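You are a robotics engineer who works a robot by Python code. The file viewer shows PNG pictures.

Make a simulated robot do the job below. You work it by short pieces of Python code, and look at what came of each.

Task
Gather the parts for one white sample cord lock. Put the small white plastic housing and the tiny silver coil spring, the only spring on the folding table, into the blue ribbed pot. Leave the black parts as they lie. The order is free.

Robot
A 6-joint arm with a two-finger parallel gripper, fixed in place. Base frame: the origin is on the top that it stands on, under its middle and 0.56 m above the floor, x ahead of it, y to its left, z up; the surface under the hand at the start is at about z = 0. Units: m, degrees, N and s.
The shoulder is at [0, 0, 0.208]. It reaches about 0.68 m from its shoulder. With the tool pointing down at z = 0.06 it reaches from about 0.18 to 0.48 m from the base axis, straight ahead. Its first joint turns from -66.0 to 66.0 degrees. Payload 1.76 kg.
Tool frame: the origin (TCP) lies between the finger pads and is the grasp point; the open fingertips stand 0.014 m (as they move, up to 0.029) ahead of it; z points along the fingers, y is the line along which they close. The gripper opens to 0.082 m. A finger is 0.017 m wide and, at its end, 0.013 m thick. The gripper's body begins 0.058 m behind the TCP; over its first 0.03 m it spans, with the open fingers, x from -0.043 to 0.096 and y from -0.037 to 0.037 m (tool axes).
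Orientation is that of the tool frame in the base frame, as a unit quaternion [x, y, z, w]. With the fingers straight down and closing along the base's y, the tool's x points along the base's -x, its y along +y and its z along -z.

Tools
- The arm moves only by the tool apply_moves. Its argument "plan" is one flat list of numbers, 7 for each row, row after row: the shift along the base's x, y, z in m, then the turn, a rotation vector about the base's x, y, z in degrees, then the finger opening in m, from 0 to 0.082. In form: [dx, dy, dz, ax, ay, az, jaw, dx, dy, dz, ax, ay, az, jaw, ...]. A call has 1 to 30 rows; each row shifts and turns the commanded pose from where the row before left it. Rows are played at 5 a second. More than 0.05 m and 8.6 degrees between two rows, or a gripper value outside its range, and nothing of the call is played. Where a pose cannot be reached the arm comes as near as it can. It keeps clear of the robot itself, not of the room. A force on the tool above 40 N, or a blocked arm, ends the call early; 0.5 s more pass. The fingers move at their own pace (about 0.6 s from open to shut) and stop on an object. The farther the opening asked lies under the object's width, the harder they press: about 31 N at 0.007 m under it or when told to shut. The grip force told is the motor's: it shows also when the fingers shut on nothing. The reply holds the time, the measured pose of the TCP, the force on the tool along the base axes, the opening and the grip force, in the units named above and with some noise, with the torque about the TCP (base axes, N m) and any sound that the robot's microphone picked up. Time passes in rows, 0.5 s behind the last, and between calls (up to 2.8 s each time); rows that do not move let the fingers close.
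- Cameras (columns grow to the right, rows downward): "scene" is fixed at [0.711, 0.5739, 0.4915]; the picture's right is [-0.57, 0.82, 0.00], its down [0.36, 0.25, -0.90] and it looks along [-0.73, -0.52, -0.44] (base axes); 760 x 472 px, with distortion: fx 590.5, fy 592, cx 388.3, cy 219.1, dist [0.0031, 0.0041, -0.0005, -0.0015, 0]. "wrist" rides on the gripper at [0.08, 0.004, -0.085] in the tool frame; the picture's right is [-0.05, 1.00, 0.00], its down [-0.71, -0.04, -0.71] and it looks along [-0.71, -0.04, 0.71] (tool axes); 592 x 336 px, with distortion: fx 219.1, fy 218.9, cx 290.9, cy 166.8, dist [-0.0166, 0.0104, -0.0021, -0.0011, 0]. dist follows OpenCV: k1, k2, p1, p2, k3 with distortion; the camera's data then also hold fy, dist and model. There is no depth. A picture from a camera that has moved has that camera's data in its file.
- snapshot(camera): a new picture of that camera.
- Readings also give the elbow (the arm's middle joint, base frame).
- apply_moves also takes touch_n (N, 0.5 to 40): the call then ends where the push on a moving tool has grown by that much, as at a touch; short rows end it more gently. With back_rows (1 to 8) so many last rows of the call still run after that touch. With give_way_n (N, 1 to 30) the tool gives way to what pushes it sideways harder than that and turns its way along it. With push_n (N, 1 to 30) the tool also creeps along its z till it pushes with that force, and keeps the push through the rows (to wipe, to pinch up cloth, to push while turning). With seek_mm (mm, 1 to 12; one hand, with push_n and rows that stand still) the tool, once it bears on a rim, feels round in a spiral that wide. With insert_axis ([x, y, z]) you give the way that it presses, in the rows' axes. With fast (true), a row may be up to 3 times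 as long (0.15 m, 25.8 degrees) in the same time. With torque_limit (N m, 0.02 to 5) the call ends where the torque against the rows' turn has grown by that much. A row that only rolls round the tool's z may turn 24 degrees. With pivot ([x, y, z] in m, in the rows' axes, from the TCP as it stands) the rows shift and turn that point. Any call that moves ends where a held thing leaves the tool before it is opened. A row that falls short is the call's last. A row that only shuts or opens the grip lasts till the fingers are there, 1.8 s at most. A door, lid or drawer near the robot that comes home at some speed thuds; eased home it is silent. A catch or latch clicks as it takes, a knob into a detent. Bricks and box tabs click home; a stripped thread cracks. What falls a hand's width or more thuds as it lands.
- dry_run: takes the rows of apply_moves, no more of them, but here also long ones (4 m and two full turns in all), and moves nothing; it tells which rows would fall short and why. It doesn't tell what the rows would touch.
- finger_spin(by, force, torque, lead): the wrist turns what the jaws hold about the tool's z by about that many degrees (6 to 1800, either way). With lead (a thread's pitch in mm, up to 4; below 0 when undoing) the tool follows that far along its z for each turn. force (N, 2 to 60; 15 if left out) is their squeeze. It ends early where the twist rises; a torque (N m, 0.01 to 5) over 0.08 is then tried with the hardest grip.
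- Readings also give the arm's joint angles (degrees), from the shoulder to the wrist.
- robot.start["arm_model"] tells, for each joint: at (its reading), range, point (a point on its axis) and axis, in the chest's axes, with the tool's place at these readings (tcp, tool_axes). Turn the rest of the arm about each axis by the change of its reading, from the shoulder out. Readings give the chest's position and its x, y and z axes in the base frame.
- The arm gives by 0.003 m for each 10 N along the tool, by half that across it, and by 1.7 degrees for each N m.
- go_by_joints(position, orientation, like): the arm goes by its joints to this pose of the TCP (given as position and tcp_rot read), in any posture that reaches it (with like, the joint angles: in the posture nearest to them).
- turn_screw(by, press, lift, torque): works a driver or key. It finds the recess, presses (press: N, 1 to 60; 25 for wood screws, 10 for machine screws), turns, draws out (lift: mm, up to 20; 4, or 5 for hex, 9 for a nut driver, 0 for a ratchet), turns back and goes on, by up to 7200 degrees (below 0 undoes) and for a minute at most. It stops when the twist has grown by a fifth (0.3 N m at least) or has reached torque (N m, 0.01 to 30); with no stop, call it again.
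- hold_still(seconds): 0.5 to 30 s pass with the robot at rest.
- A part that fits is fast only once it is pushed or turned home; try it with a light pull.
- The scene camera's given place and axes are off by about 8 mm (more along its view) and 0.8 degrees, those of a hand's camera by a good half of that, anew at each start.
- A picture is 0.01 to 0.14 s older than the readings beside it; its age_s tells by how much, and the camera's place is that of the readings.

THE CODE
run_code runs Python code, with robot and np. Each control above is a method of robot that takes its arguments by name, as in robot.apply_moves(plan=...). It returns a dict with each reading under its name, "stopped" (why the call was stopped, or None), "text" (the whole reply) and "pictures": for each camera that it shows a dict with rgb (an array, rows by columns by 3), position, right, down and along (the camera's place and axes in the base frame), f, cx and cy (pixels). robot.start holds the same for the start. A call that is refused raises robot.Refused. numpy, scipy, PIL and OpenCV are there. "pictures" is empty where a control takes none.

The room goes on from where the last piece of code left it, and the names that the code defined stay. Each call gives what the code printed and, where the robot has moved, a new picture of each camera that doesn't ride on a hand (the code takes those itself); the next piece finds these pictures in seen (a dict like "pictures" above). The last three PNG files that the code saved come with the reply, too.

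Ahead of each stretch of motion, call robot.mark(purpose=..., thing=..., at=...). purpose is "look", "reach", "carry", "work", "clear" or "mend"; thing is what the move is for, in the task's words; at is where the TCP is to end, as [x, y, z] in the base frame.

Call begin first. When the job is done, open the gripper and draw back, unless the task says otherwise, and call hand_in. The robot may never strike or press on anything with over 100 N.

Request:
begin()

```text
The code runs in /workdir/runs/start0.
time: 0.0
position: [0.1502, 0.19, 0.3248]
tcp_rot: [0.0, 1.0, 0.001, 0.0]
wrist_force: [0.9, -0.5, -0.5]
torque: [-0.01, -0.04, -0.04]
grip_width: 0.0815
grip_force: 0.0
joint angles: [-51.5, -5.0, 0.0, 82.2, 0.0, 102.7, 51.5]
elbow: [0.0036, 0.0022, 0.441]
chest position: [0.0004, 0.0, 0.2085]
chest axes: [[1.0, 0.0002, 0.0], [-0.0002, 1.0, 0.0], [0.0, 0.0, 1.0]]
at 0 s; pictures: scene
```

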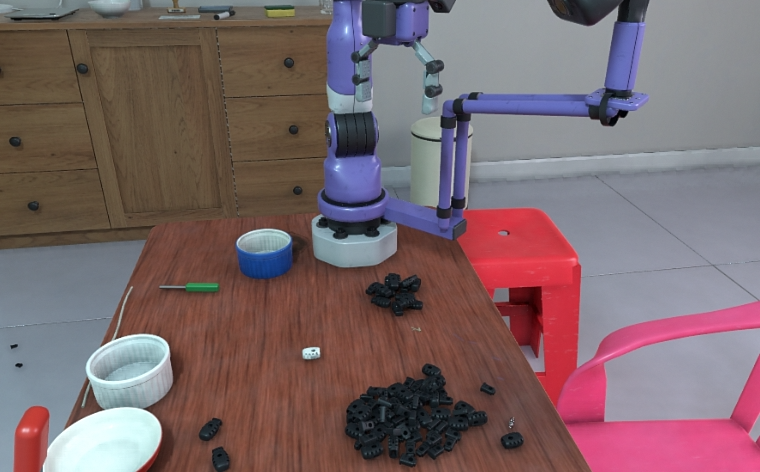

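```python
from PIL import Image
import cv2
print({k:(v if k!='pictures' else list(v)) for k,v in robot.start.items()})
s=robot.snapshot(camera='scene'); w=robot.snapshot(camera='wrist')
print(s.keys())
S=s['pictures']['scene']; W=w['pictures']['wrist']
print({k:v for k,v in S.items() if k!='rgb'});print({k:v for k,v in W.items() if k!='rgb'})
Image.fromarray(S['rgb']).resize((1520,944),Image.LANCZOS).save('s.png')
Image.fromarray(W['rgb']).resize((1184,672),Image.LANCZOS).save('w.png')
Image.fromarray(S['rgb']).crop((280,260,560,472)).resize((1400,1060),Image.BICUBIC).save('c.png')
```

```text
{'stopped': None, 'text': 'time: 0.0\nposition: [0.1502, 0.19, 0.3248]\ntcp_rot: [0.0, 1.0, 0.001, 0.0]\nwrist_force: [0.9, -0.5, -0.5]\ntorque: [-0.01, -0.04, -0.04]\ngrip_width: 0.0815\ngrip_force: 0.0\njoint angles: [-51.5, -5.0, 0.0, 82.2, 0.0, 102.7, 51.5]\nelbow: [0.0036, 0.0022, 0.441]\nchest position: [0.0004, 0.0, 0.2085]\nchest axes: [[1.0, 0.0002, 0.0], [-0.0002, 1.0, 0.0], [0.0, 0.0, 1.0]]', 'time': 0.0, 'position': [0.1502, 0.19, 0.3248], 'tcp_rot': [0.0, 1.0, 0.001, 0.0], 'wrist_force': [0.9, -0.5, -0.5], 'torque': [-0.01, -0.04, -0.04], 'grip_width': 0.0815, 'grip_force': 0.0, 'joint angles': [-51.5, -5.0, 0.0, 82.2, 0.0, 102.7, 51.5], 'elbow': [0.0036, 0.0022, 0.441], 'chest position': [0.0004, 0.0, 0.2085], 'chest axes': [[1.0, 0.0002, 0.0], [-0.0002, 1.0, 0.0], [0.0, 0.0, 1.0]], 'pictures': ['scene', 'wrist'], 'arm_model': {'at': [-51.55, -5.02, 0.0, 82.18, 0.01, 102.75, 51.52], 'range': [[-64.0, 64.0], [-84.0, 118.0], [0.0, 0.0], [2.0, 147.0], [-84.0, 84.0], [-115.0, 115.0], [-172.0, 172.0]], 'point': [[0.0, 0.0, -0.108], [0.0, 0.0, 0.0], [-0.0038, -0.0047, 0.0689], [0.0028, 0.0035, 0.2317], [0.1194, 0.1504, 0.2998], [0.1507, 0.1898, 0.3113], [0.1508, 0.1899, 0.2503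]], 'axis': [[0.0, 0.0, -1.0], [-0.7831, 0.6218, 0.0], [0.0, 0.0, 0.0], [-0.7831, 0.6218, 0.0], [0.1381, 0.174, -0.975], [-0.783, 0.622, 0.0001], [0.0009, 0.0012, -1.0]], 'slides': [False, False, False, False, False, False, False], 'tcp': [0.1509, 0.1901, 0.1169], 'tool_axes': [[-1.0, -0.0003, -0.0009], [-0.0003, 1.0, 0.0012], [0.0009, 0.0012, -1.0]]}}
dict_keys(['stopped', 'text', 'taken', 'pictures'])
{'position': array([0.711 , 0.5739, 0.4915]), 'right': array([-0.5744,  0.8186,  0.    ]), 'down': array([ 0.3621,  0.2541, -0.8968]), 'along': array([-0.7341, -0.5151, -0.4424]), 'f': 590.5, 'cx': 388.3, 'cy': 219.1, 'fy': 592.0, 'dist': array([ 0.0031,  0.0041, -0.0005, -0.0015,  0.    ]), 'model': 'radial', 'age_s': 0.087}
{'position': array([0.0707, 0.1927, 0.409 ]), 'right': array([0.0526, 0.9986, 0.0017]), 'down': array([ 0.7061, -0.0383,  0.7071]), 'along': array([ 0.7063, -0.036 , -0.7071]), 'f': 219.1, 'cx': 290.9, 'cy': 166.8, 'fy': 218.9, 'dist': array([-0.0166,  0.0104, -0.0021, -0.0011,  0.    ]), 'model': 'radial', 'age_s': 0.079}
at 0 s; pictures: s.png, w.png, c.png
```

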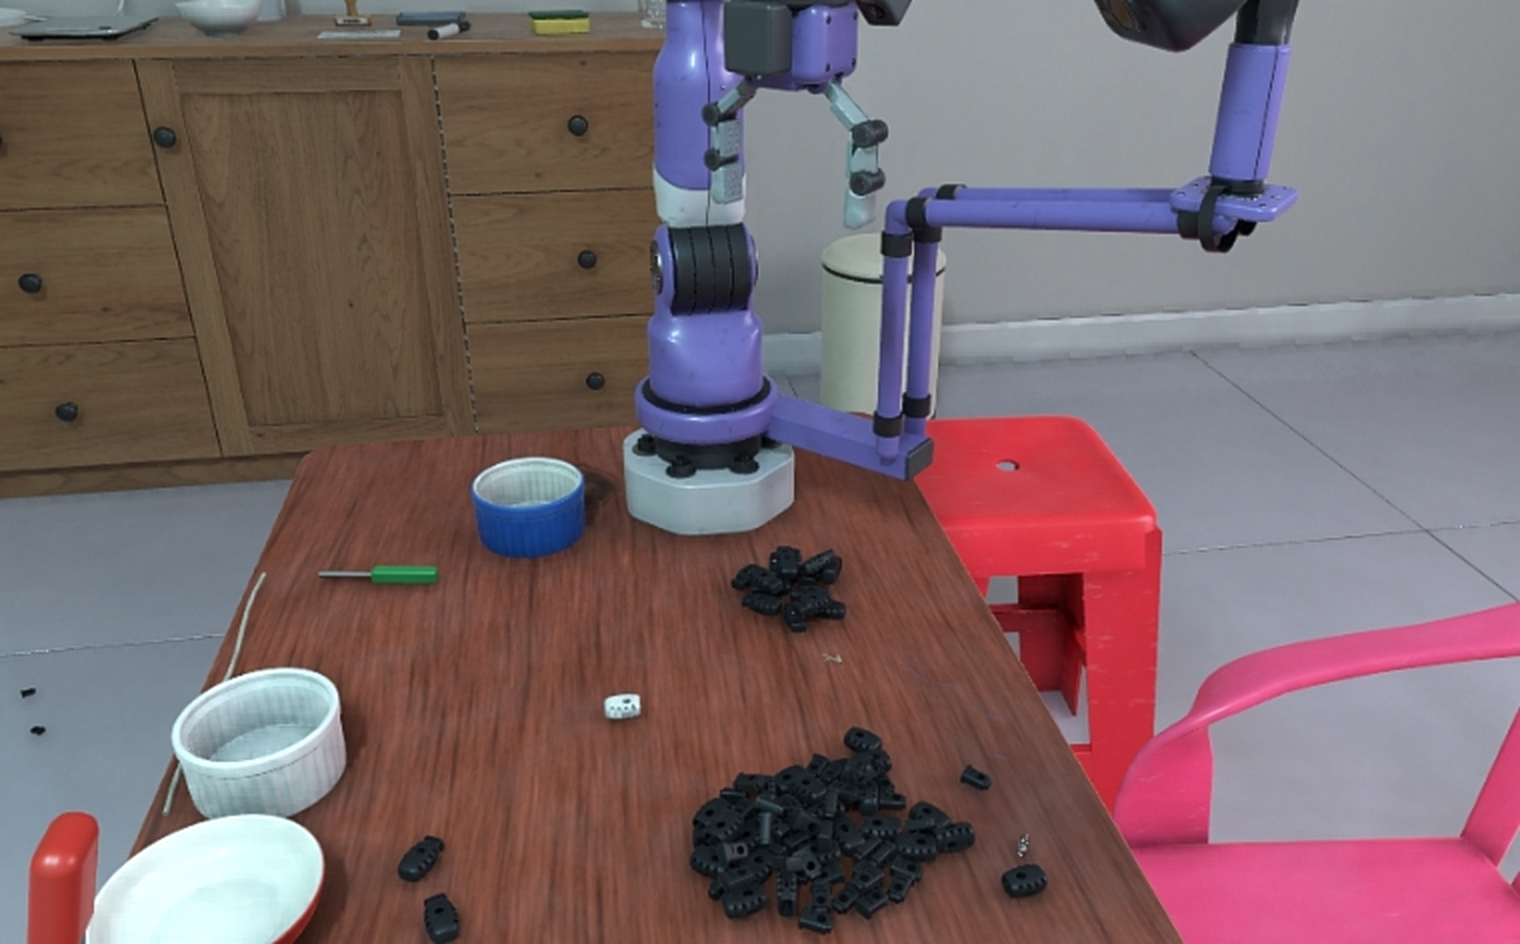

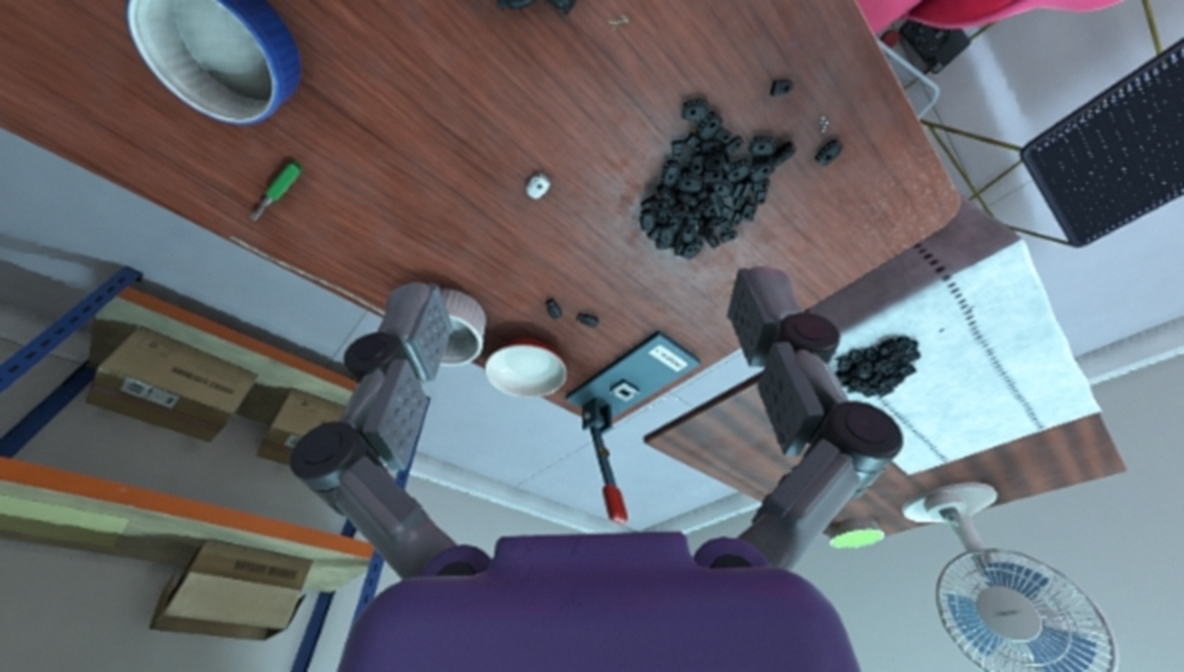

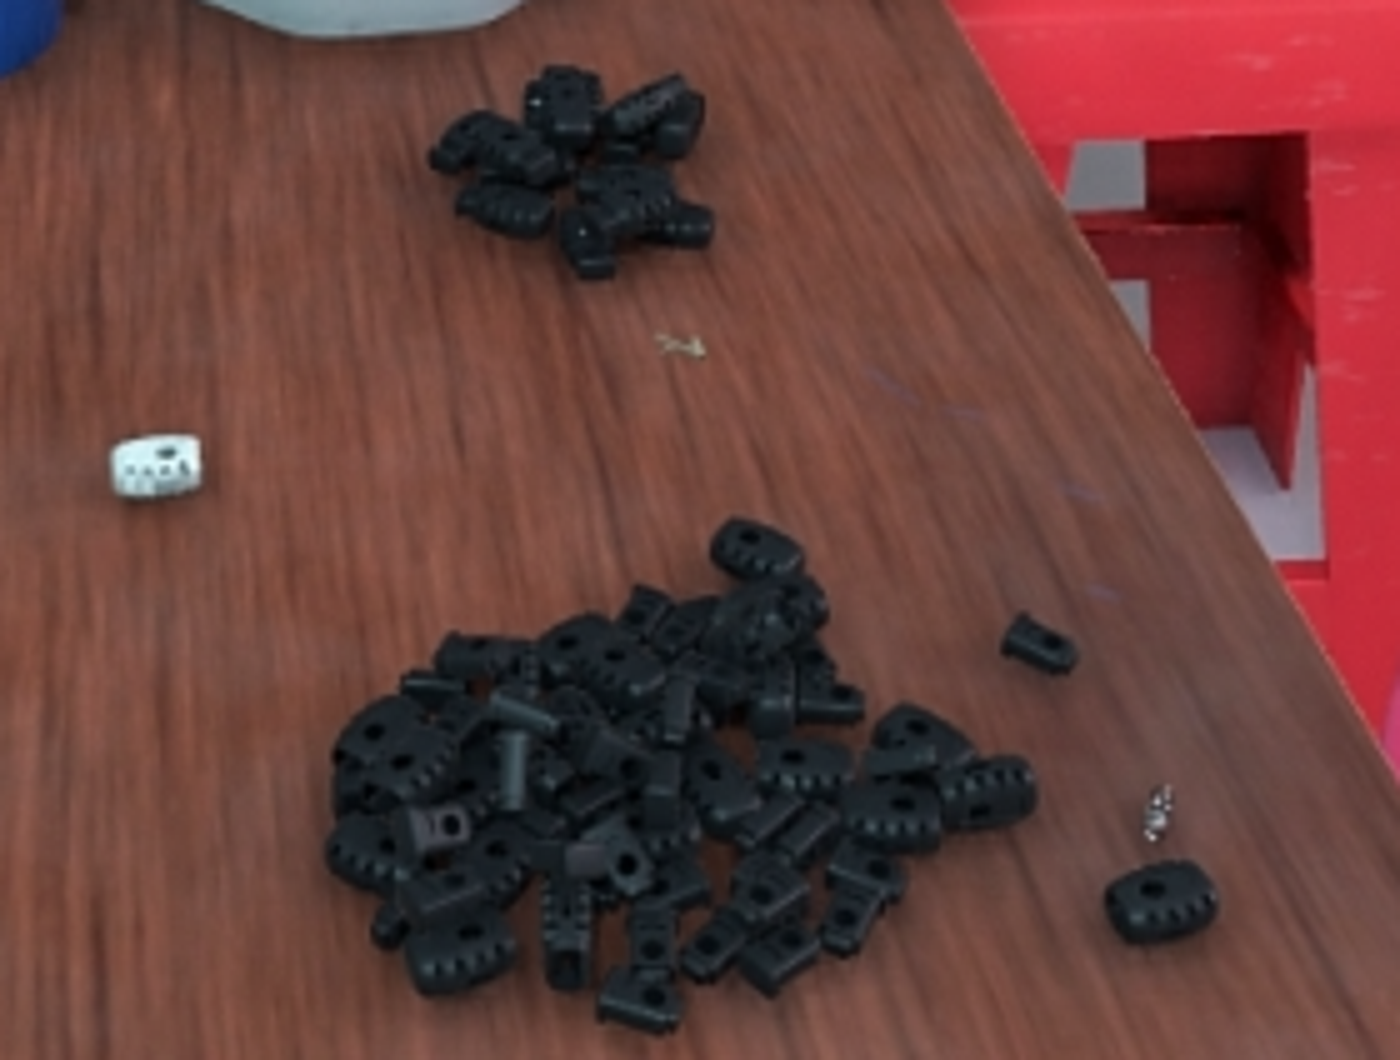

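```python
from scipy.spatial.transform import Rotation as Rot
def ray(C,u,v):
    K=np.array([[C['f'],0,C['cx']],[0,C['fy'],C['cy']],[0,0,1]])
    x,y=cv2.undistortPoints(np.array([[[u,v]]],float),K,np.array(C['dist']))[0,0]
    d=np.array(C['right'])*x+np.array(C['down'])*y+np.array(C['along'])
    return np.array(C['position']),d/np.linalg.norm(d)
def onz(C,u,v,z=0):
    p,d=ray(C,u,v); return p+d*(z-p[2])/d[2]
def proj(C,P):
    P=np.atleast_2d(P)-np.array(C['position'])
    X=np.stack([P@C['right'],P@C['down'],P@C['along']],1)
    K=np.array([[C['f'],0,C['cx']],[0,C['fy'],C['cy']],[0,0,1]])
    return cv2.projectPoints(X,np.zeros(3),np.zeros(3),K,np.array(C['dist']))[0][:,0]
def tri(rs):
    A=np.zeros((3,3));b=np.zeros(3)
    for p,d in rs:
        M=np.eye(3)-np.outer(d,d);A+=M;b+=M@p
    X=np.linalg.solve(A,b)
    return X,[np.linalg.norm(np.cross(X-p,d)) for p,d in rs]
def avg(cam,n=8):
    Cs=[robot.snapshot(camera=cam)['pictures'][cam] for i in range(n)]
    C=dict(Cs[-1]);C['rgb']=np.mean([c['rgb'].astype(float) for c in Cs],0).round().astype(np.uint8)
    for k in ['position','right','down','along']: C[k]=np.mean([c[k] for c in Cs],0)
    return C
def crop(C,u,v,h,k=None,name=None,hv=None):
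    hv=hv or h
    k=k or int(900/(2*h))
    im=Image.fromarray(C['rgb']).crop((u-h,v-hv,u+h,v+hv)).resize((2*h*k,2*hv*k),Image.BICUBIC)
    if name: im.save(name)
    return im
np.set_printoptions(precision=4,suppress=True)
S0=avg('scene');W0=avg('wrist')
pts={'housing':((311,353),(268.7,92.5)),'spring':((511.3,422.3),(411.8,61.5)),'blk':((512,440),(413.5,75.5)),'plunger':((487.5,388.5),(390.3,43.2)),'thread':((416,329),(309,10)),'green':((202.5,287),(141.5,90)),'b1':((210,429),(276.5,153.5)),'b2':((220,458),(293.5,159.3))}
for k,(a,b) in pts.items():
    print(k,onz(S0,*a,0.004),onz(W0,*b,0.004),tri([ray(S0,*a),ray(W0,*b)]))
crop(S0,511,428,30,15,'a.png');crop(S0,311,353,20,20,'b.png');crop(S0,264,254,45,10,'c.png')
```

```text
housing [0.2749 0.1472 0.004 ] [0.268  0.1396 0.004 ] (array([ 0.2699,  0.1403, -0.0019]), [np.float64(0.0016050542583467685), np.float64(0.0016050542583468275)])
spring [0.237  0.4069 0.004 ] [0.2234 0.4004 0.004 ] (array([ 0.2273,  0.4043, -0.0053]), [np.float64(0.0008566219404144726), np.float64(0.0008566219404144834)])
blk [0.2597 0.418  0.004 ] [0.2488 0.4119 0.004 ] (array([ 0.2524,  0.4158, -0.0037]), [np.float64(0.0003019055854292741), np.float64(0.0003019055854292594)])
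plunger [0.2041 0.3615 0.004 ] [0.1917 0.3542 0.004 ] (array([ 0.1945,  0.3577, -0.0051]), [np.float64(0.00018632950212368117), np.float64(0.00018632950212359032)])
thread [0.1555 0.2301 0.004 ] [0.1388 0.2176 0.004 ] (array([ 0.1405,  0.2195, -0.0096]), [np.float64(0.0011311923135190563), np.float64(0.0011311923135191517)])
green [ 0.253  -0.0906  0.004 ] [ 0.2497 -0.1059  0.004 ] (array([ 0.2484, -0.1028,  0.0006]), [np.float64(0.004792181745286505), np.float64(0.0047921817452864736)])
b1 [0.4334 0.1431 0.004 ] [0.427  0.1391 0.004 ] (array([ 0.4308,  0.1387, -0.0006]), [np.float64(0.0002678617428089317), np.float64(0.00026786174280891436)])
b2 [0.4533 0.1825 0.004 ] [0.4488 0.1801 0.004 ] (array([0.4517, 0.18  , 0.0009]), [np.float64(3.719857221743717e-05), np.float64(3.719857221741754e-05)])
at 0 s; pictures: a.png, b.png, c.png
```

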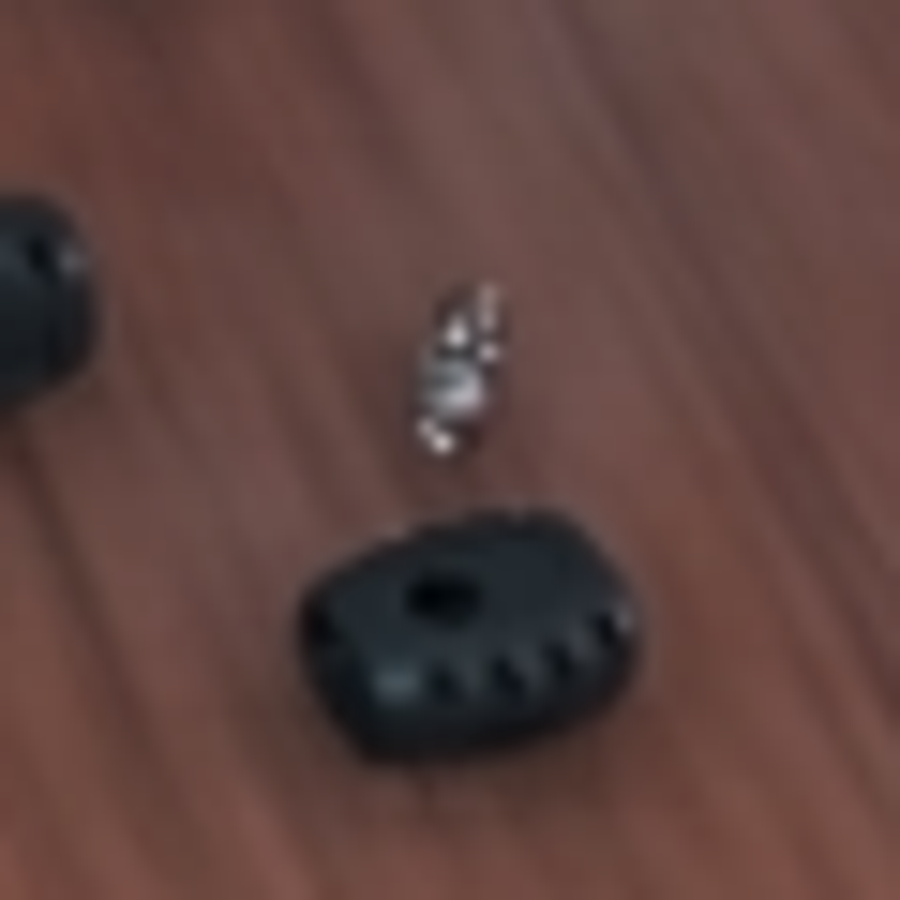

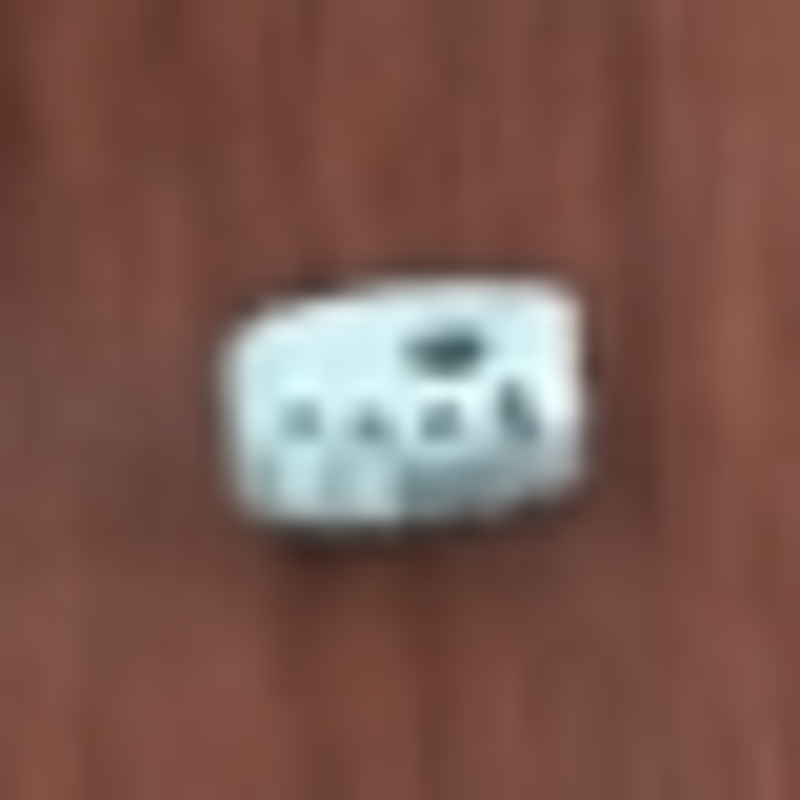

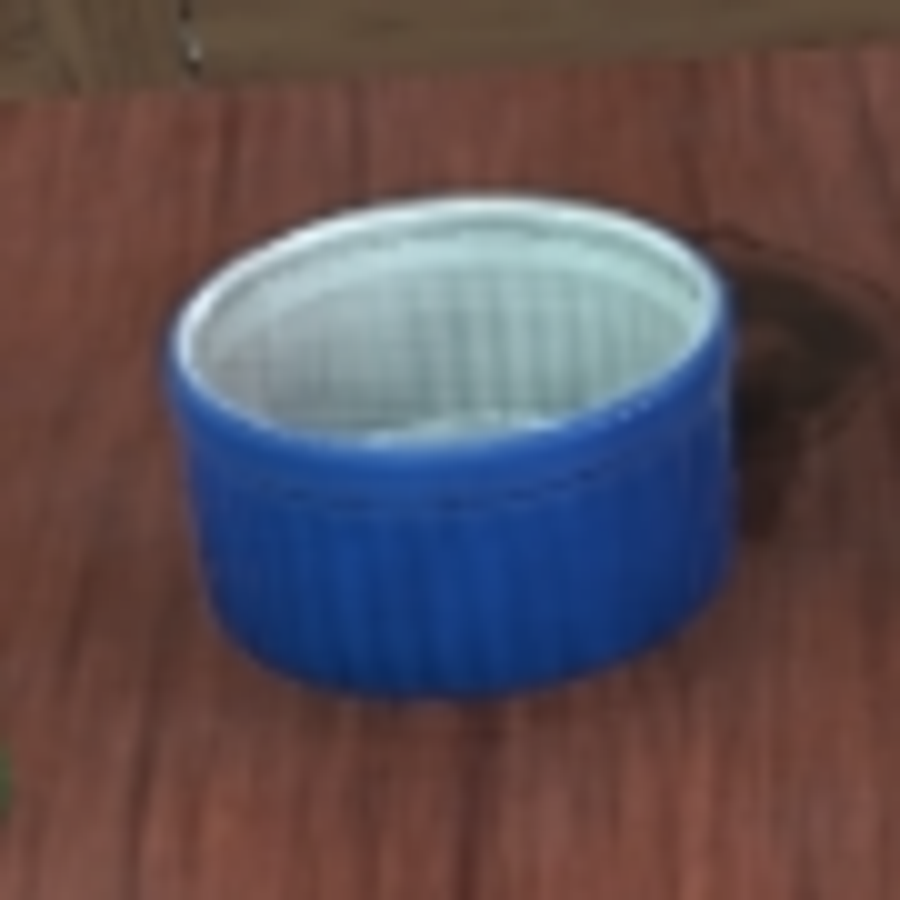

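```python
def cp(u,v,h,k,x,y,hv=None):
    hv=hv or h
    return (u-h+(x+0.5)/k-0.5, v-hv+(y+0.5)/k-0.5)
rimS=[cp(264,254,45,10,*p) for p in [(180,350),(230,275),(330,222),(480,198),(620,218),(700,260),(720,300),(680,365),(560,425),(400,448),(280,432),(205,395)]]
def circ(P):
    P=np.array(P);A=np.c_[2*P[:,:2],np.ones(len(P))];s=np.linalg.lstsq(A,(P[:,:2]**2).sum(1),rcond=None)[0]
    r=np.sqrt(s[2]+s[0]**2+s[1]**2);return s[:2],r,np.std(np.linalg.norm(P[:,:2]-s[:2],axis=1))
for z in [0.035,0.04,0.045,0.05,0.055]:
    print(z,circ([onz(S0,*p,z) for p in rimS]))
bot=[cp(264,254,45,10,*p) for p in [(215,615),(260,660),(340,690),(450,698),(560,682),(660,640),(720,590)]]
print(circ([onz(S0,*p,0) for p in bot]))
a=onz(S0,*cp(511,428,30,15,435,445),0.002);b=onz(S0,*cp(511,428,30,15,480,295),0.002);print('spring',a,b,np.linalg.norm(a-b),np.degrees(np.arctan2(*(a-b)[1::-1])))
a=onz(S0,*cp(311,353,20,20,228,385),0.009);b=onz(S0,*cp(311,353,20,20,580,340),0.009);print('housing',a,b,np.linalg.norm(a-b),np.degrees(np.arctan2(*(a-b)[1::-1])))
crop(W0,110,35,55,8,'a.png',35);crop(W0,269,92,16,25,'b.png');crop(W0,410,62,28,16,'c.png')
```

```text
0.035 (array([ 0.134 , -0.0787]), np.float64(0.042614867317892616), np.float64(0.00045652701488991295))
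0.04 (array([ 0.1403, -0.0716]), np.float64(0.04214811083029212), np.float64(0.00045152671899846705))
0.045 (array([ 0.1466, -0.0644]), np.float64(0.04168135434269229), np.float64(0.0004465264231070055))
0.05 (array([ 0.1529, -0.0573]), np.float64(0.041214597855092024), np.float64(0.0004415261272155361))
0.055 (array([ 0.1593, -0.0502]), np.float64(0.040747841367491745), np.float64(0.00043652583132411057))
(array([ 0.1462, -0.065 ]), np.float64(0.041985704697656244), np.float64(0.00016572813064826865))
spring [0.2428 0.4076 0.002 ] [0.2273 0.4042 0.002 ] 0.015886838110223876 12.654273013119905
housing [0.2842 0.1406 0.009 ] [0.268  0.1559 0.009 ] 0.022305119764291025 -43.496286656877615
at 0 s; pictures: a.png, b.png, c.png
```

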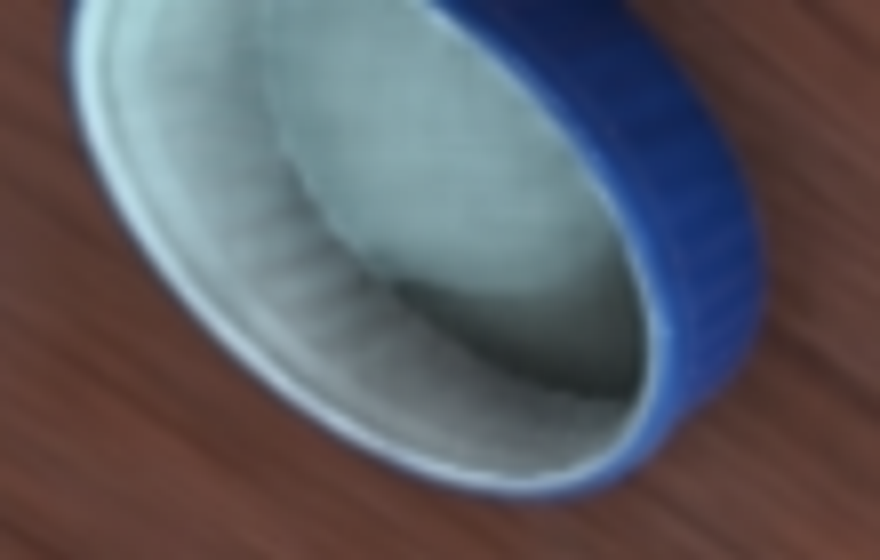

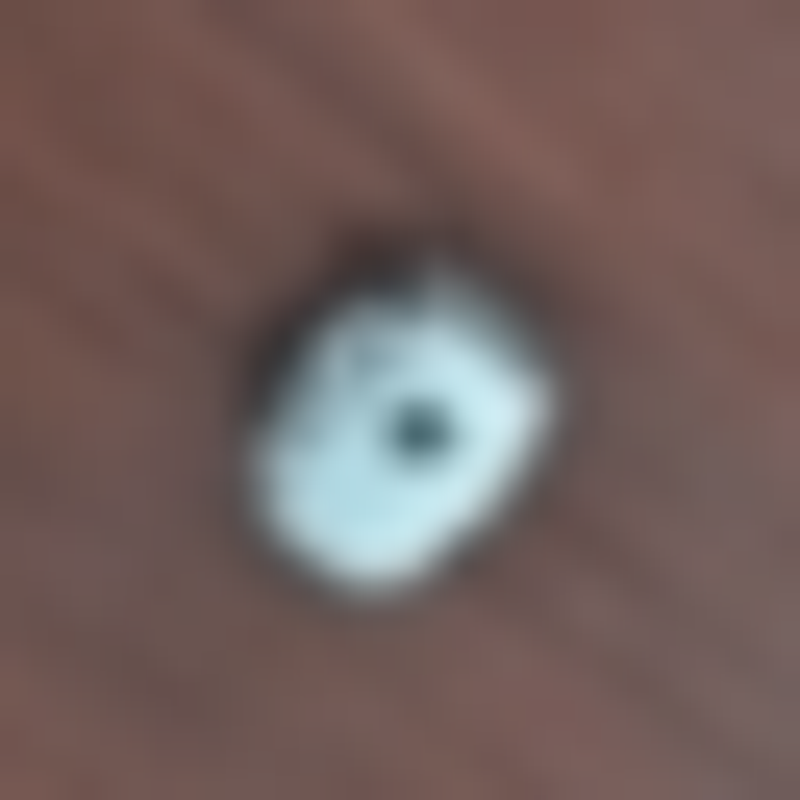

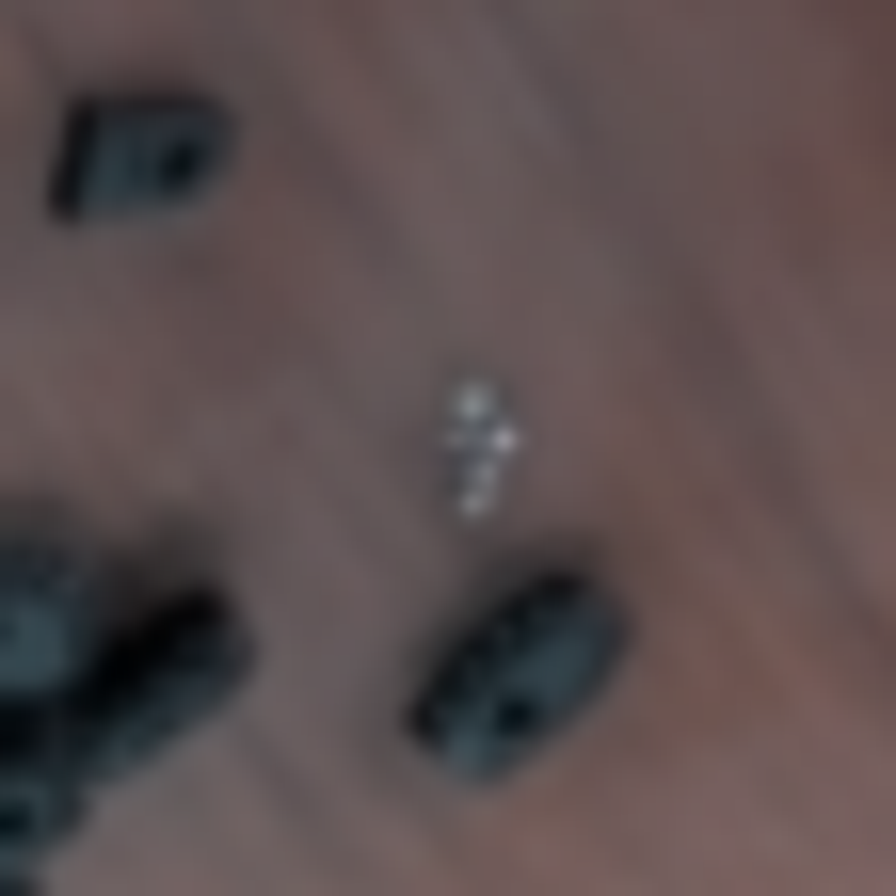

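```python
rimW=[cp(110,35,55,8,*p,hv=35) for p in [(88,40),(100,130),(150,230),(240,350),(350,430),(450,478),(530,486),(610,455),(652,390),(657,310),(620,210),(540,100),(450,15)]]
for z in [0.04,0.045,0.05]: print(z,circ([onz(W0,*p,z) for p in rimW]))
R0=Rot.from_quat([0,1,0,0])
def ori(yaw,tilt=0,az=0):
    # tilt>0: fingers lean toward direction az
    ax=np.array([np.sin(np.radians(az)),-np.cos(np.radians(az)),0])
    return Rot.from_rotvec(ax*np.radians(tilt))*Rot.from_euler('z',yaw,degrees=True)*R0
cur={'p':np.array([0.1502,0.19,0.3248]),'R':Rot.from_quat(robot.start['tcp_rot']),'j':0.082}
def dry(poses):
    p,R=cur['p'],cur['R'];pl=[]
    for q,Q in poses:
        pl+=list(np.array(q)-p)+list((Q*R.inv()).as_rotvec(degrees=True))+[0.02];p,R=np.array(q),Q
    return robot.dry_run(plan=[float(x) for x in pl])['text']
print(ori(0,10,151).apply([0,0,1]))
for yaw in [-43,0,30,60,90]:
  for tilt in [0,10,18]:
    print(yaw,tilt,dry([([0.27,0.14,0.1],ori(-43)),([0.16,-0.085,0.11],ori(yaw,tilt,151)),([0.147,-0.08,0.04],ori(yaw,tilt,151))]))
print(dry([([0.228,0.402,0.09],ori(8)),([0.228,0.402,0.028],ori(8))]))
```

```text
0.04 (array([ 0.1403, -0.0846]), np.float64(0.04350382083332543), np.float64(0.0005309535075255891))
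0.045 (array([ 0.1394, -0.0808]), np.float64(0.04291433816620709), np.float64(0.0005237590155537038))
0.05 (array([ 0.1385, -0.077 ]), np.float64(0.04232485549908843), np.float64(0.0005165645235818113))
[-0.1519  0.0842 -0.9848]
-43 0 would fall short: row 3 (row 3: joint 3 at its end (1 is at the shoulder); short by 0.034 m and 0.0 degrees; no clear posture reaches the last pose from here; it does with the tool turned by [-11.0, 10.0, 0.0] degrees about the base axes)
-43 10 every row is in reach
-43 18 every row is in reach
0 0 would fall short: row 3 (row 3: joint 3 at its end (1 is at the shoulder); short by 0.034 m and 0.0 degrees; no clear posture reaches the last pose from here; it does with the tool turned by [-11.0, 11.0, 0.0] degrees about the base axes)
0 10 every row is in reach
0 18 every row is in reach
30 0 would fall short: row 3 (row 3: joint 3 at its end (1 is at the shoulder); short by 0.032 m and 0.0 degrees; no clear posture reaches the last pose from here; it does with the tool turned by [-8.0, 13.0, 0.0] degrees about the base axes)
30 10 every row is in reach
30 18 every row is in reach
60 0 would fall short: row 3 (row 3: joint 3 at its end (1 is at the shoulder); short by 0.033 m and 0.0 degrees; no clear posture reaches the last pose from here; it does with the tool turned by [-4.0, 14.0, 0.0] degrees about the base axes)
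60 10 every row is in reach
60 18 every row is in reach
90 0 would fall short: row 3 (row 3: joint 3 at its end (1 is at the shoulder); short by 0.033 m and 0.0 degrees; no clear posture reaches the last pose from here; it does with the tool turned by [-11.0, 11.0, 0.0] degrees about the base axes)
90 10 every row is in reach
90 18 every row is in reach
every row is in reach
at 0 s; pictures: scene
```

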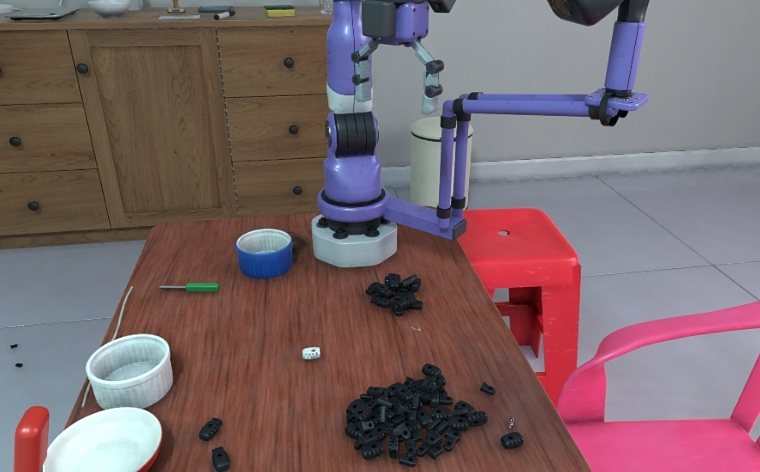

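```python
from scipy.spatial.transform import Slerp
from scipy.interpolate import PchipInterpolator
def rows(way,step=0.035,ang=7.0,ease=True):
    # way: list of (p,R,jaw); smooth path through them
    P=[cur['p']]+[np.array(w[0],float) for w in way];Rs=[cur['R']]+[w[1] for w in way];J=[cur['j']]+[w[2] for w in way]
    t=[0]
    for i in range(1,len(P)):
        t.append(t[-1]+max(np.linalg.norm(P[i]-P[i-1])/step,np.degrees((Rs[i]*Rs[i-1].inv()).magnitude())/ang,0.3))
    t=np.array(t);f=PchipInterpolator(t,np.array(P));sl=Slerp(t,Rot.concatenate(Rs))
    n=max(2,int(np.ceil(t[-1]*(1.25 if ease else 1))))
    u=np.linspace(0,1,n+1)
    if ease: u=0.5*u+0.5*(3*u**2-2*u**3)
    ts=np.clip(u*t[-1],0,t[-1]);pl=[]
    for a,b in zip(ts[:-1],ts[1:]):
        pl.append(list(f(b)-f(a))+list((sl(b)*sl(a).inv()).as_rotvec(degrees=True))+[J[min(len(J)-1,int(np.searchsorted(t,b-1e-9)))]])
    return np.array(pl)
def show(r): print(r['text'])
def go(way,step=0.035,ang=7.0,**kw):
    pl=rows(way,step,ang)
    r=robot.apply_moves(plan=[float(x) for x in pl.ravel()],**kw)
    if r['stopped']: cur['p']=np.array(r['position']);cur['R']=Rot.from_quat(r['tcp_rot'])
    else: cur['p']=np.array(way[-1][0],float);cur['R']=way[-1][1]
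    cur['j']=way[-1][2];show(r);return r
robot.mark(purpose='reach',thing='small white plastic housing',at=[0.269,0.140,0.03])
r=go([([0.269,0.140,0.075],ori(-43),0.036)])
W1=avg('wrist');S1=avg('scene');r1=r
Image.fromarray(W1['rgb']).resize((1776,1008),Image.BICUBIC).save('w.png')
```

```text
time: 2.7
position: [0.2711, 0.1399, 0.075]
tcp_rot: [0.366, 0.931, 0.0, -0.002]
wrist_force: [-0.2, 0.6, -0.6]
torque: [0.01, -0.01, -0.03]
grip_width: 0.0354
grip_force: 0.1
joint angles: [-27.1, 19.7, 0.0, 111.5, -0.3, 49.0, 70.1]
elbow: [0.0886, 0.0468, 0.4153]
joints allow a turn about the tool's z of: [100.0, -240.0]
chest position: [0.0004, 0.0, 0.2085]
chest axes: [[1.0, 0.0, 0.0], [0.0, 1.0, 0.0], [0.0, 0.0, 1.0]]
at 3 s; pictures: scene, w.png
```

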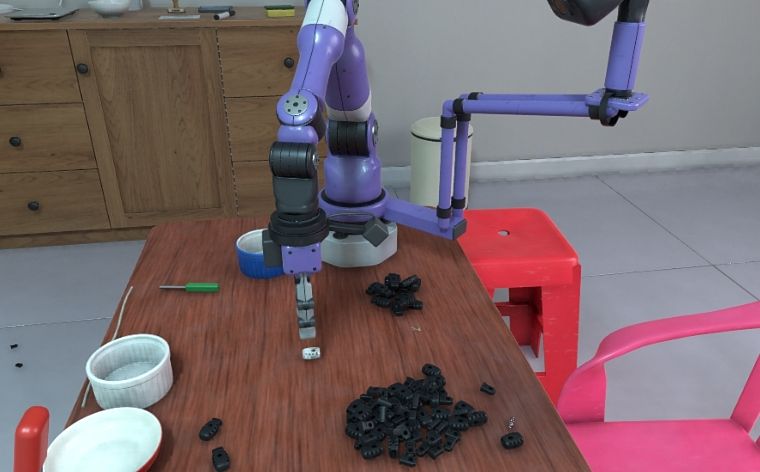

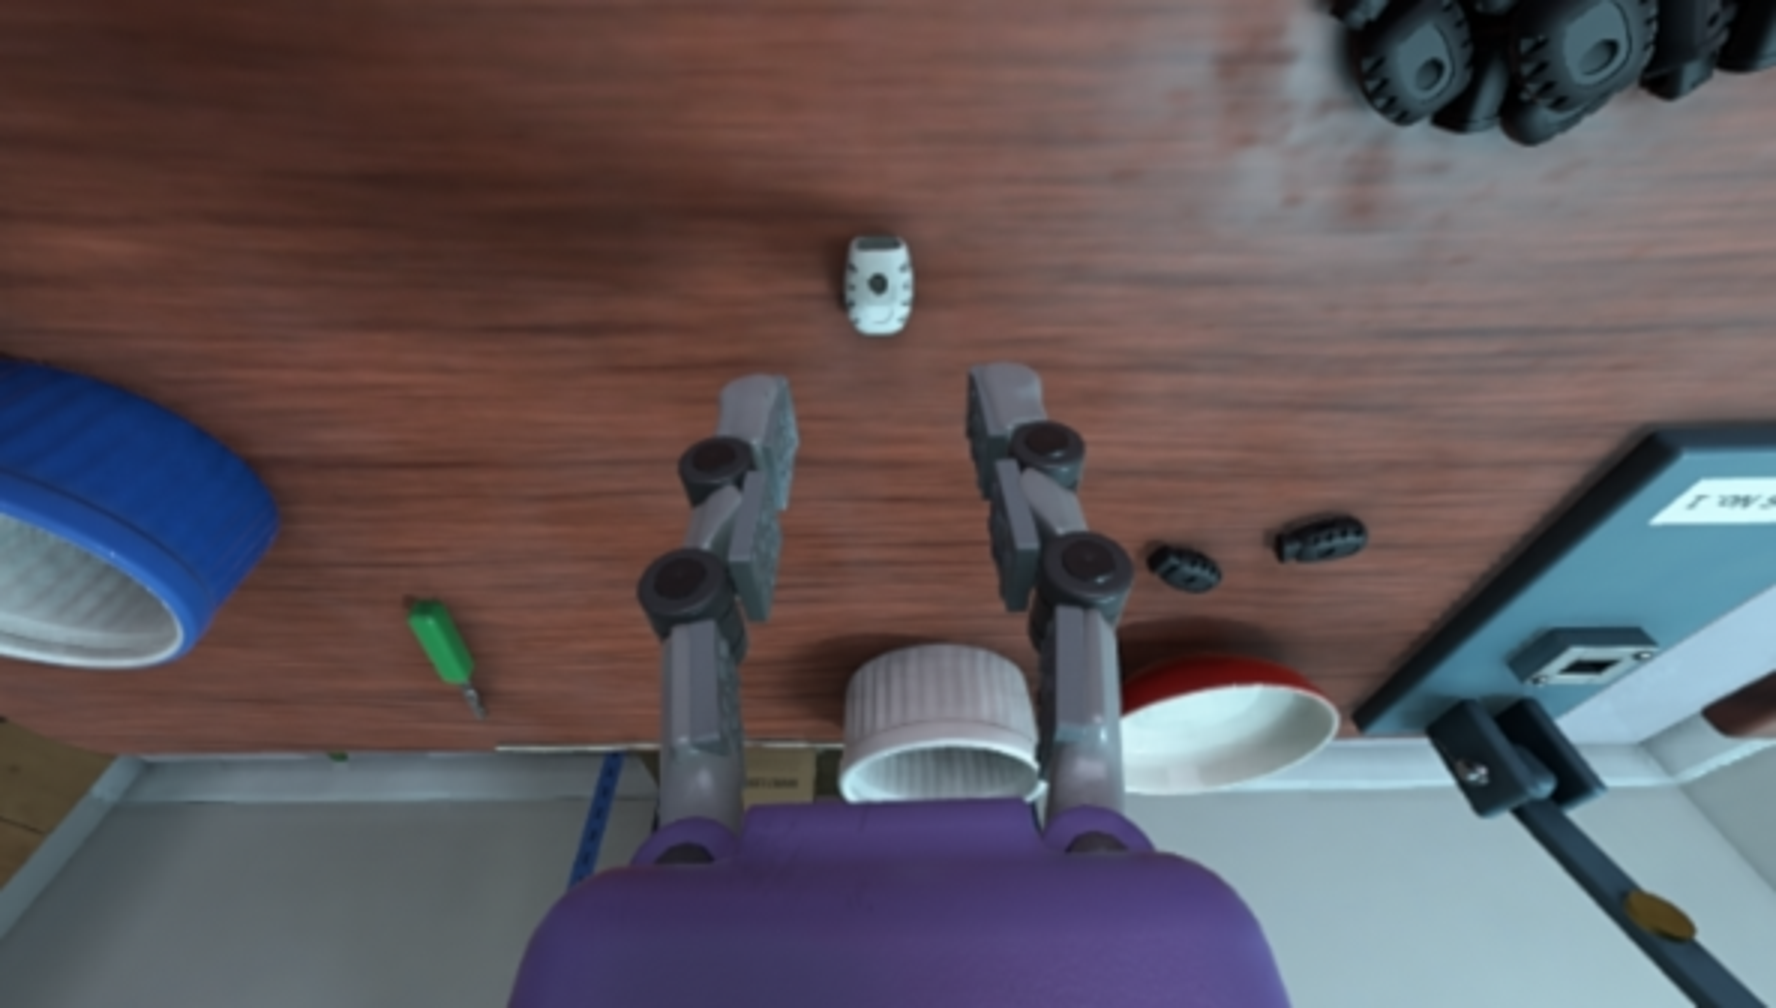

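```python
def w3(x,y): return ((x+.5)/3-.5,(y+.5)/3-.5)
print({k:v for k,v in W1.items() if k!='rgb'})
print('hole',tri([ray(W1,*w3(878,284)),ray(W0,*cp(269,92,16,25,420,432))]),onz(W1,*w3(878,284),0.009),onz(W0,*cp(269,92,16,25,420,432),0.009))
print('ends',onz(W1,*w3(878,250),0.008),onz(W1,*w3(880,335),0.008),'sides',onz(W1,*w3(845,288),0.005),onz(W1,*w3(913,288),0.005))
# camera in tool frame
def toolcam(C,p,R):
    T=dict(C);T['position']=R.inv().apply(C['position']-np.array(p))
    for k in ['right','down','along']:T[k]=R.inv().apply(C[k])
    return T
T0=toolcam(W0,[0.1502,0.19,0.3248],Rot.from_quat(robot.start['tcp_rot']))
T1=toolcam(W1,r1['position'],Rot.from_quat(r1['tcp_rot']))
print({k:T0[k] for k in ['position','right','down','along']});print({k:T1[k] for k in ['position','right','down','along']})
T=dict(T1);T['position']=np.array([0.08,0.004,-0.085])
def onx(C,u,v,x):
    p,d=ray(C,u,v);return p+d*(x-p[0])/d[0]
print('tips',onx(T,*w3(787,377),0.0085),onx(T,*w3(970,368),0.0085),'far',onx(T,*w3(798,440),-0.0085),onx(T,*w3(967,432),-0.0085))
print('open tips',onx(T,440/2,286/2,0.0085),onx(T,738/2,270/2,0.0085))
crop(W1,293,130,70,8,'a.png',60);crop(S1,308,320,45,10,'b.png')
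print(proj(S1,[[0.27,0.14,0.075],[0.27,0.14,0.05],[0.27,0.14,0.005]]))
```

```text
{'position': array([0.2163, 0.1955, 0.1614]), 'right': array([ 0.7182,  0.6957, -0.0039]), 'down': array([ 0.4955, -0.5076,  0.7049]), 'along': array([ 0.4885, -0.5083, -0.7093]), 'f': 219.1, 'cx': 290.9, 'cy': 166.8, 'fy': 218.9, 'dist': array([-0.0166,  0.0104, -0.0021, -0.0011,  0.    ]), 'model': 'radial', 'age_s': 0.1}
hole (array([0.2704, 0.14  , 0.0032]), [np.float64(0.0013127818157443027), np.float64(0.0013127818157443627)]) [0.2695 0.1412 0.009 ] [0.2662 0.1414 0.009 ]
ends [0.2639 0.147  0.008 ] [0.2802 0.131  0.008 ] sides [0.2657 0.1332 0.005 ] [0.2781 0.1452 0.005 ]
{'position': array([ 0.0795,  0.0029, -0.0842]), 'right': array([-0.0526,  0.9986,  0.0003]), 'down': array([-0.7061, -0.0369, -0.7072]), 'along': array([-0.7063, -0.0374,  0.707 ])}
{'position': array([ 0.0783,  0.0033, -0.0861]), 'right': array([-0.0522,  0.9985,  0.0022]), 'down': array([-0.7059, -0.0353, -0.7075]), 'along': array([-0.7065, -0.0385,  0.7067])}
tips [ 0.0085 -0.0166  0.0212] [0.0085 0.0184 0.0216] far [-0.0085 -0.0169  0.0227] [-0.0085  0.0188  0.0232]
open tips [ 0.0085 -0.0377  0.0063] [0.0085 0.0412 0.0081]
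[[305.9894 302.9468]
 [307.2081 319.5762]
 [309.3082 348.2937]]
at 3 s; pictures: a.png, b.png
```

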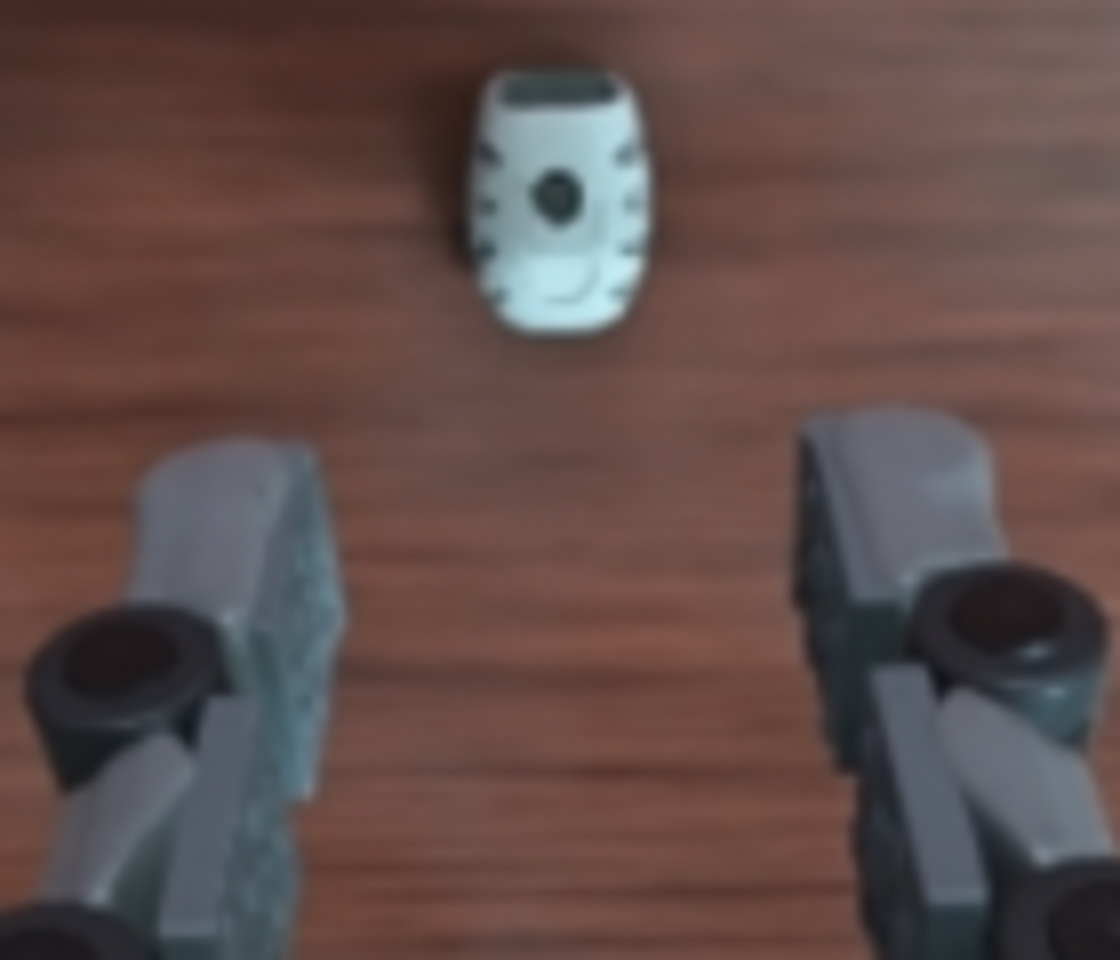

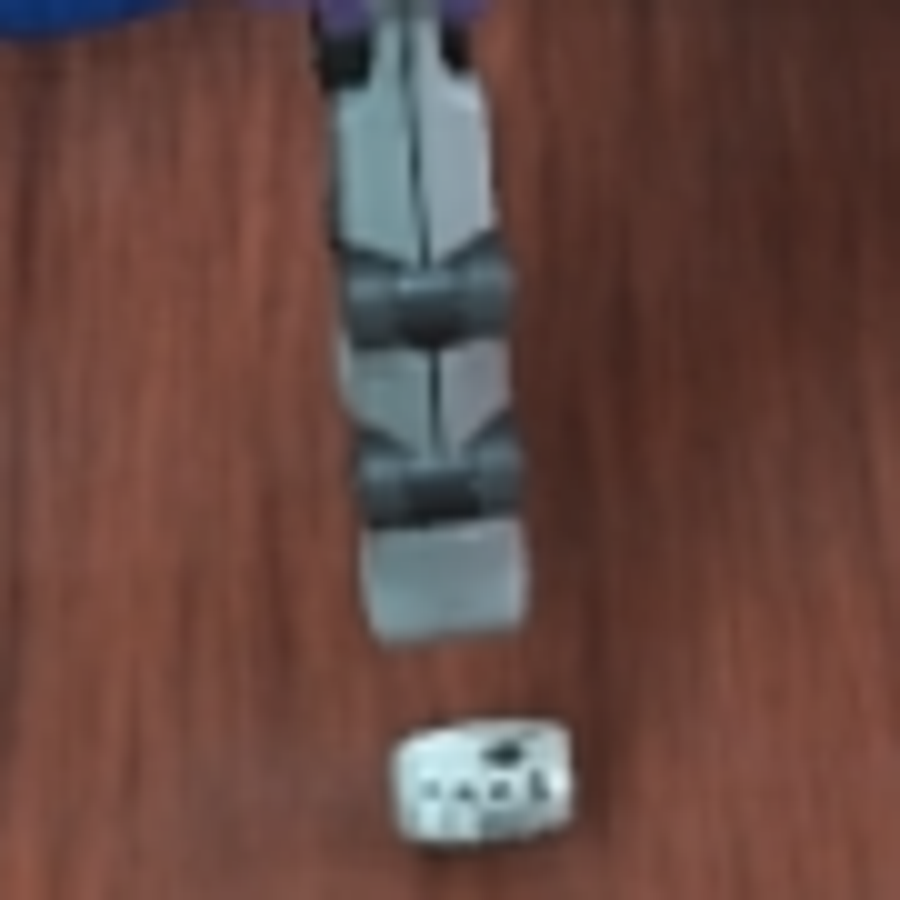

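```python
for i in range(4):
    q=robot.snapshot(camera='wrist');print(q['pictures']['wrist']['position'],q['pictures']['wrist']['along'],q['text'],q['taken'])
print(robot.start['pictures']['wrist']['position'])
Image.fromarray(W0['rgb']).crop((100,60,440,210)).resize((1700,750),Image.BICUBIC).save('a.png')
Image.fromarray(S0['rgb']).crop((330,30,470,130)).resize((1120,800),Image.BICUBIC).save('b.png')
Image.fromarray(S0['rgb']).crop((140,270,400,472)).resize((1300,1010),Image.BICUBIC).save('c.png')
```

```text
[0.2163 0.1955 0.1614] [ 0.4885 -0.5083 -0.7093] taken 
[0.2163 0.1955 0.1614] [ 0.4885 -0.5083 -0.7093] taken 
[0.2163 0.1955 0.1614] [ 0.4885 -0.5083 -0.7093] taken 
[0.2163 0.1955 0.1614] [ 0.4885 -0.5083 -0.7093] taken 
[0.0707 0.1927 0.409 ]
at 3 s; pictures: a.png, b.png, c.png
```

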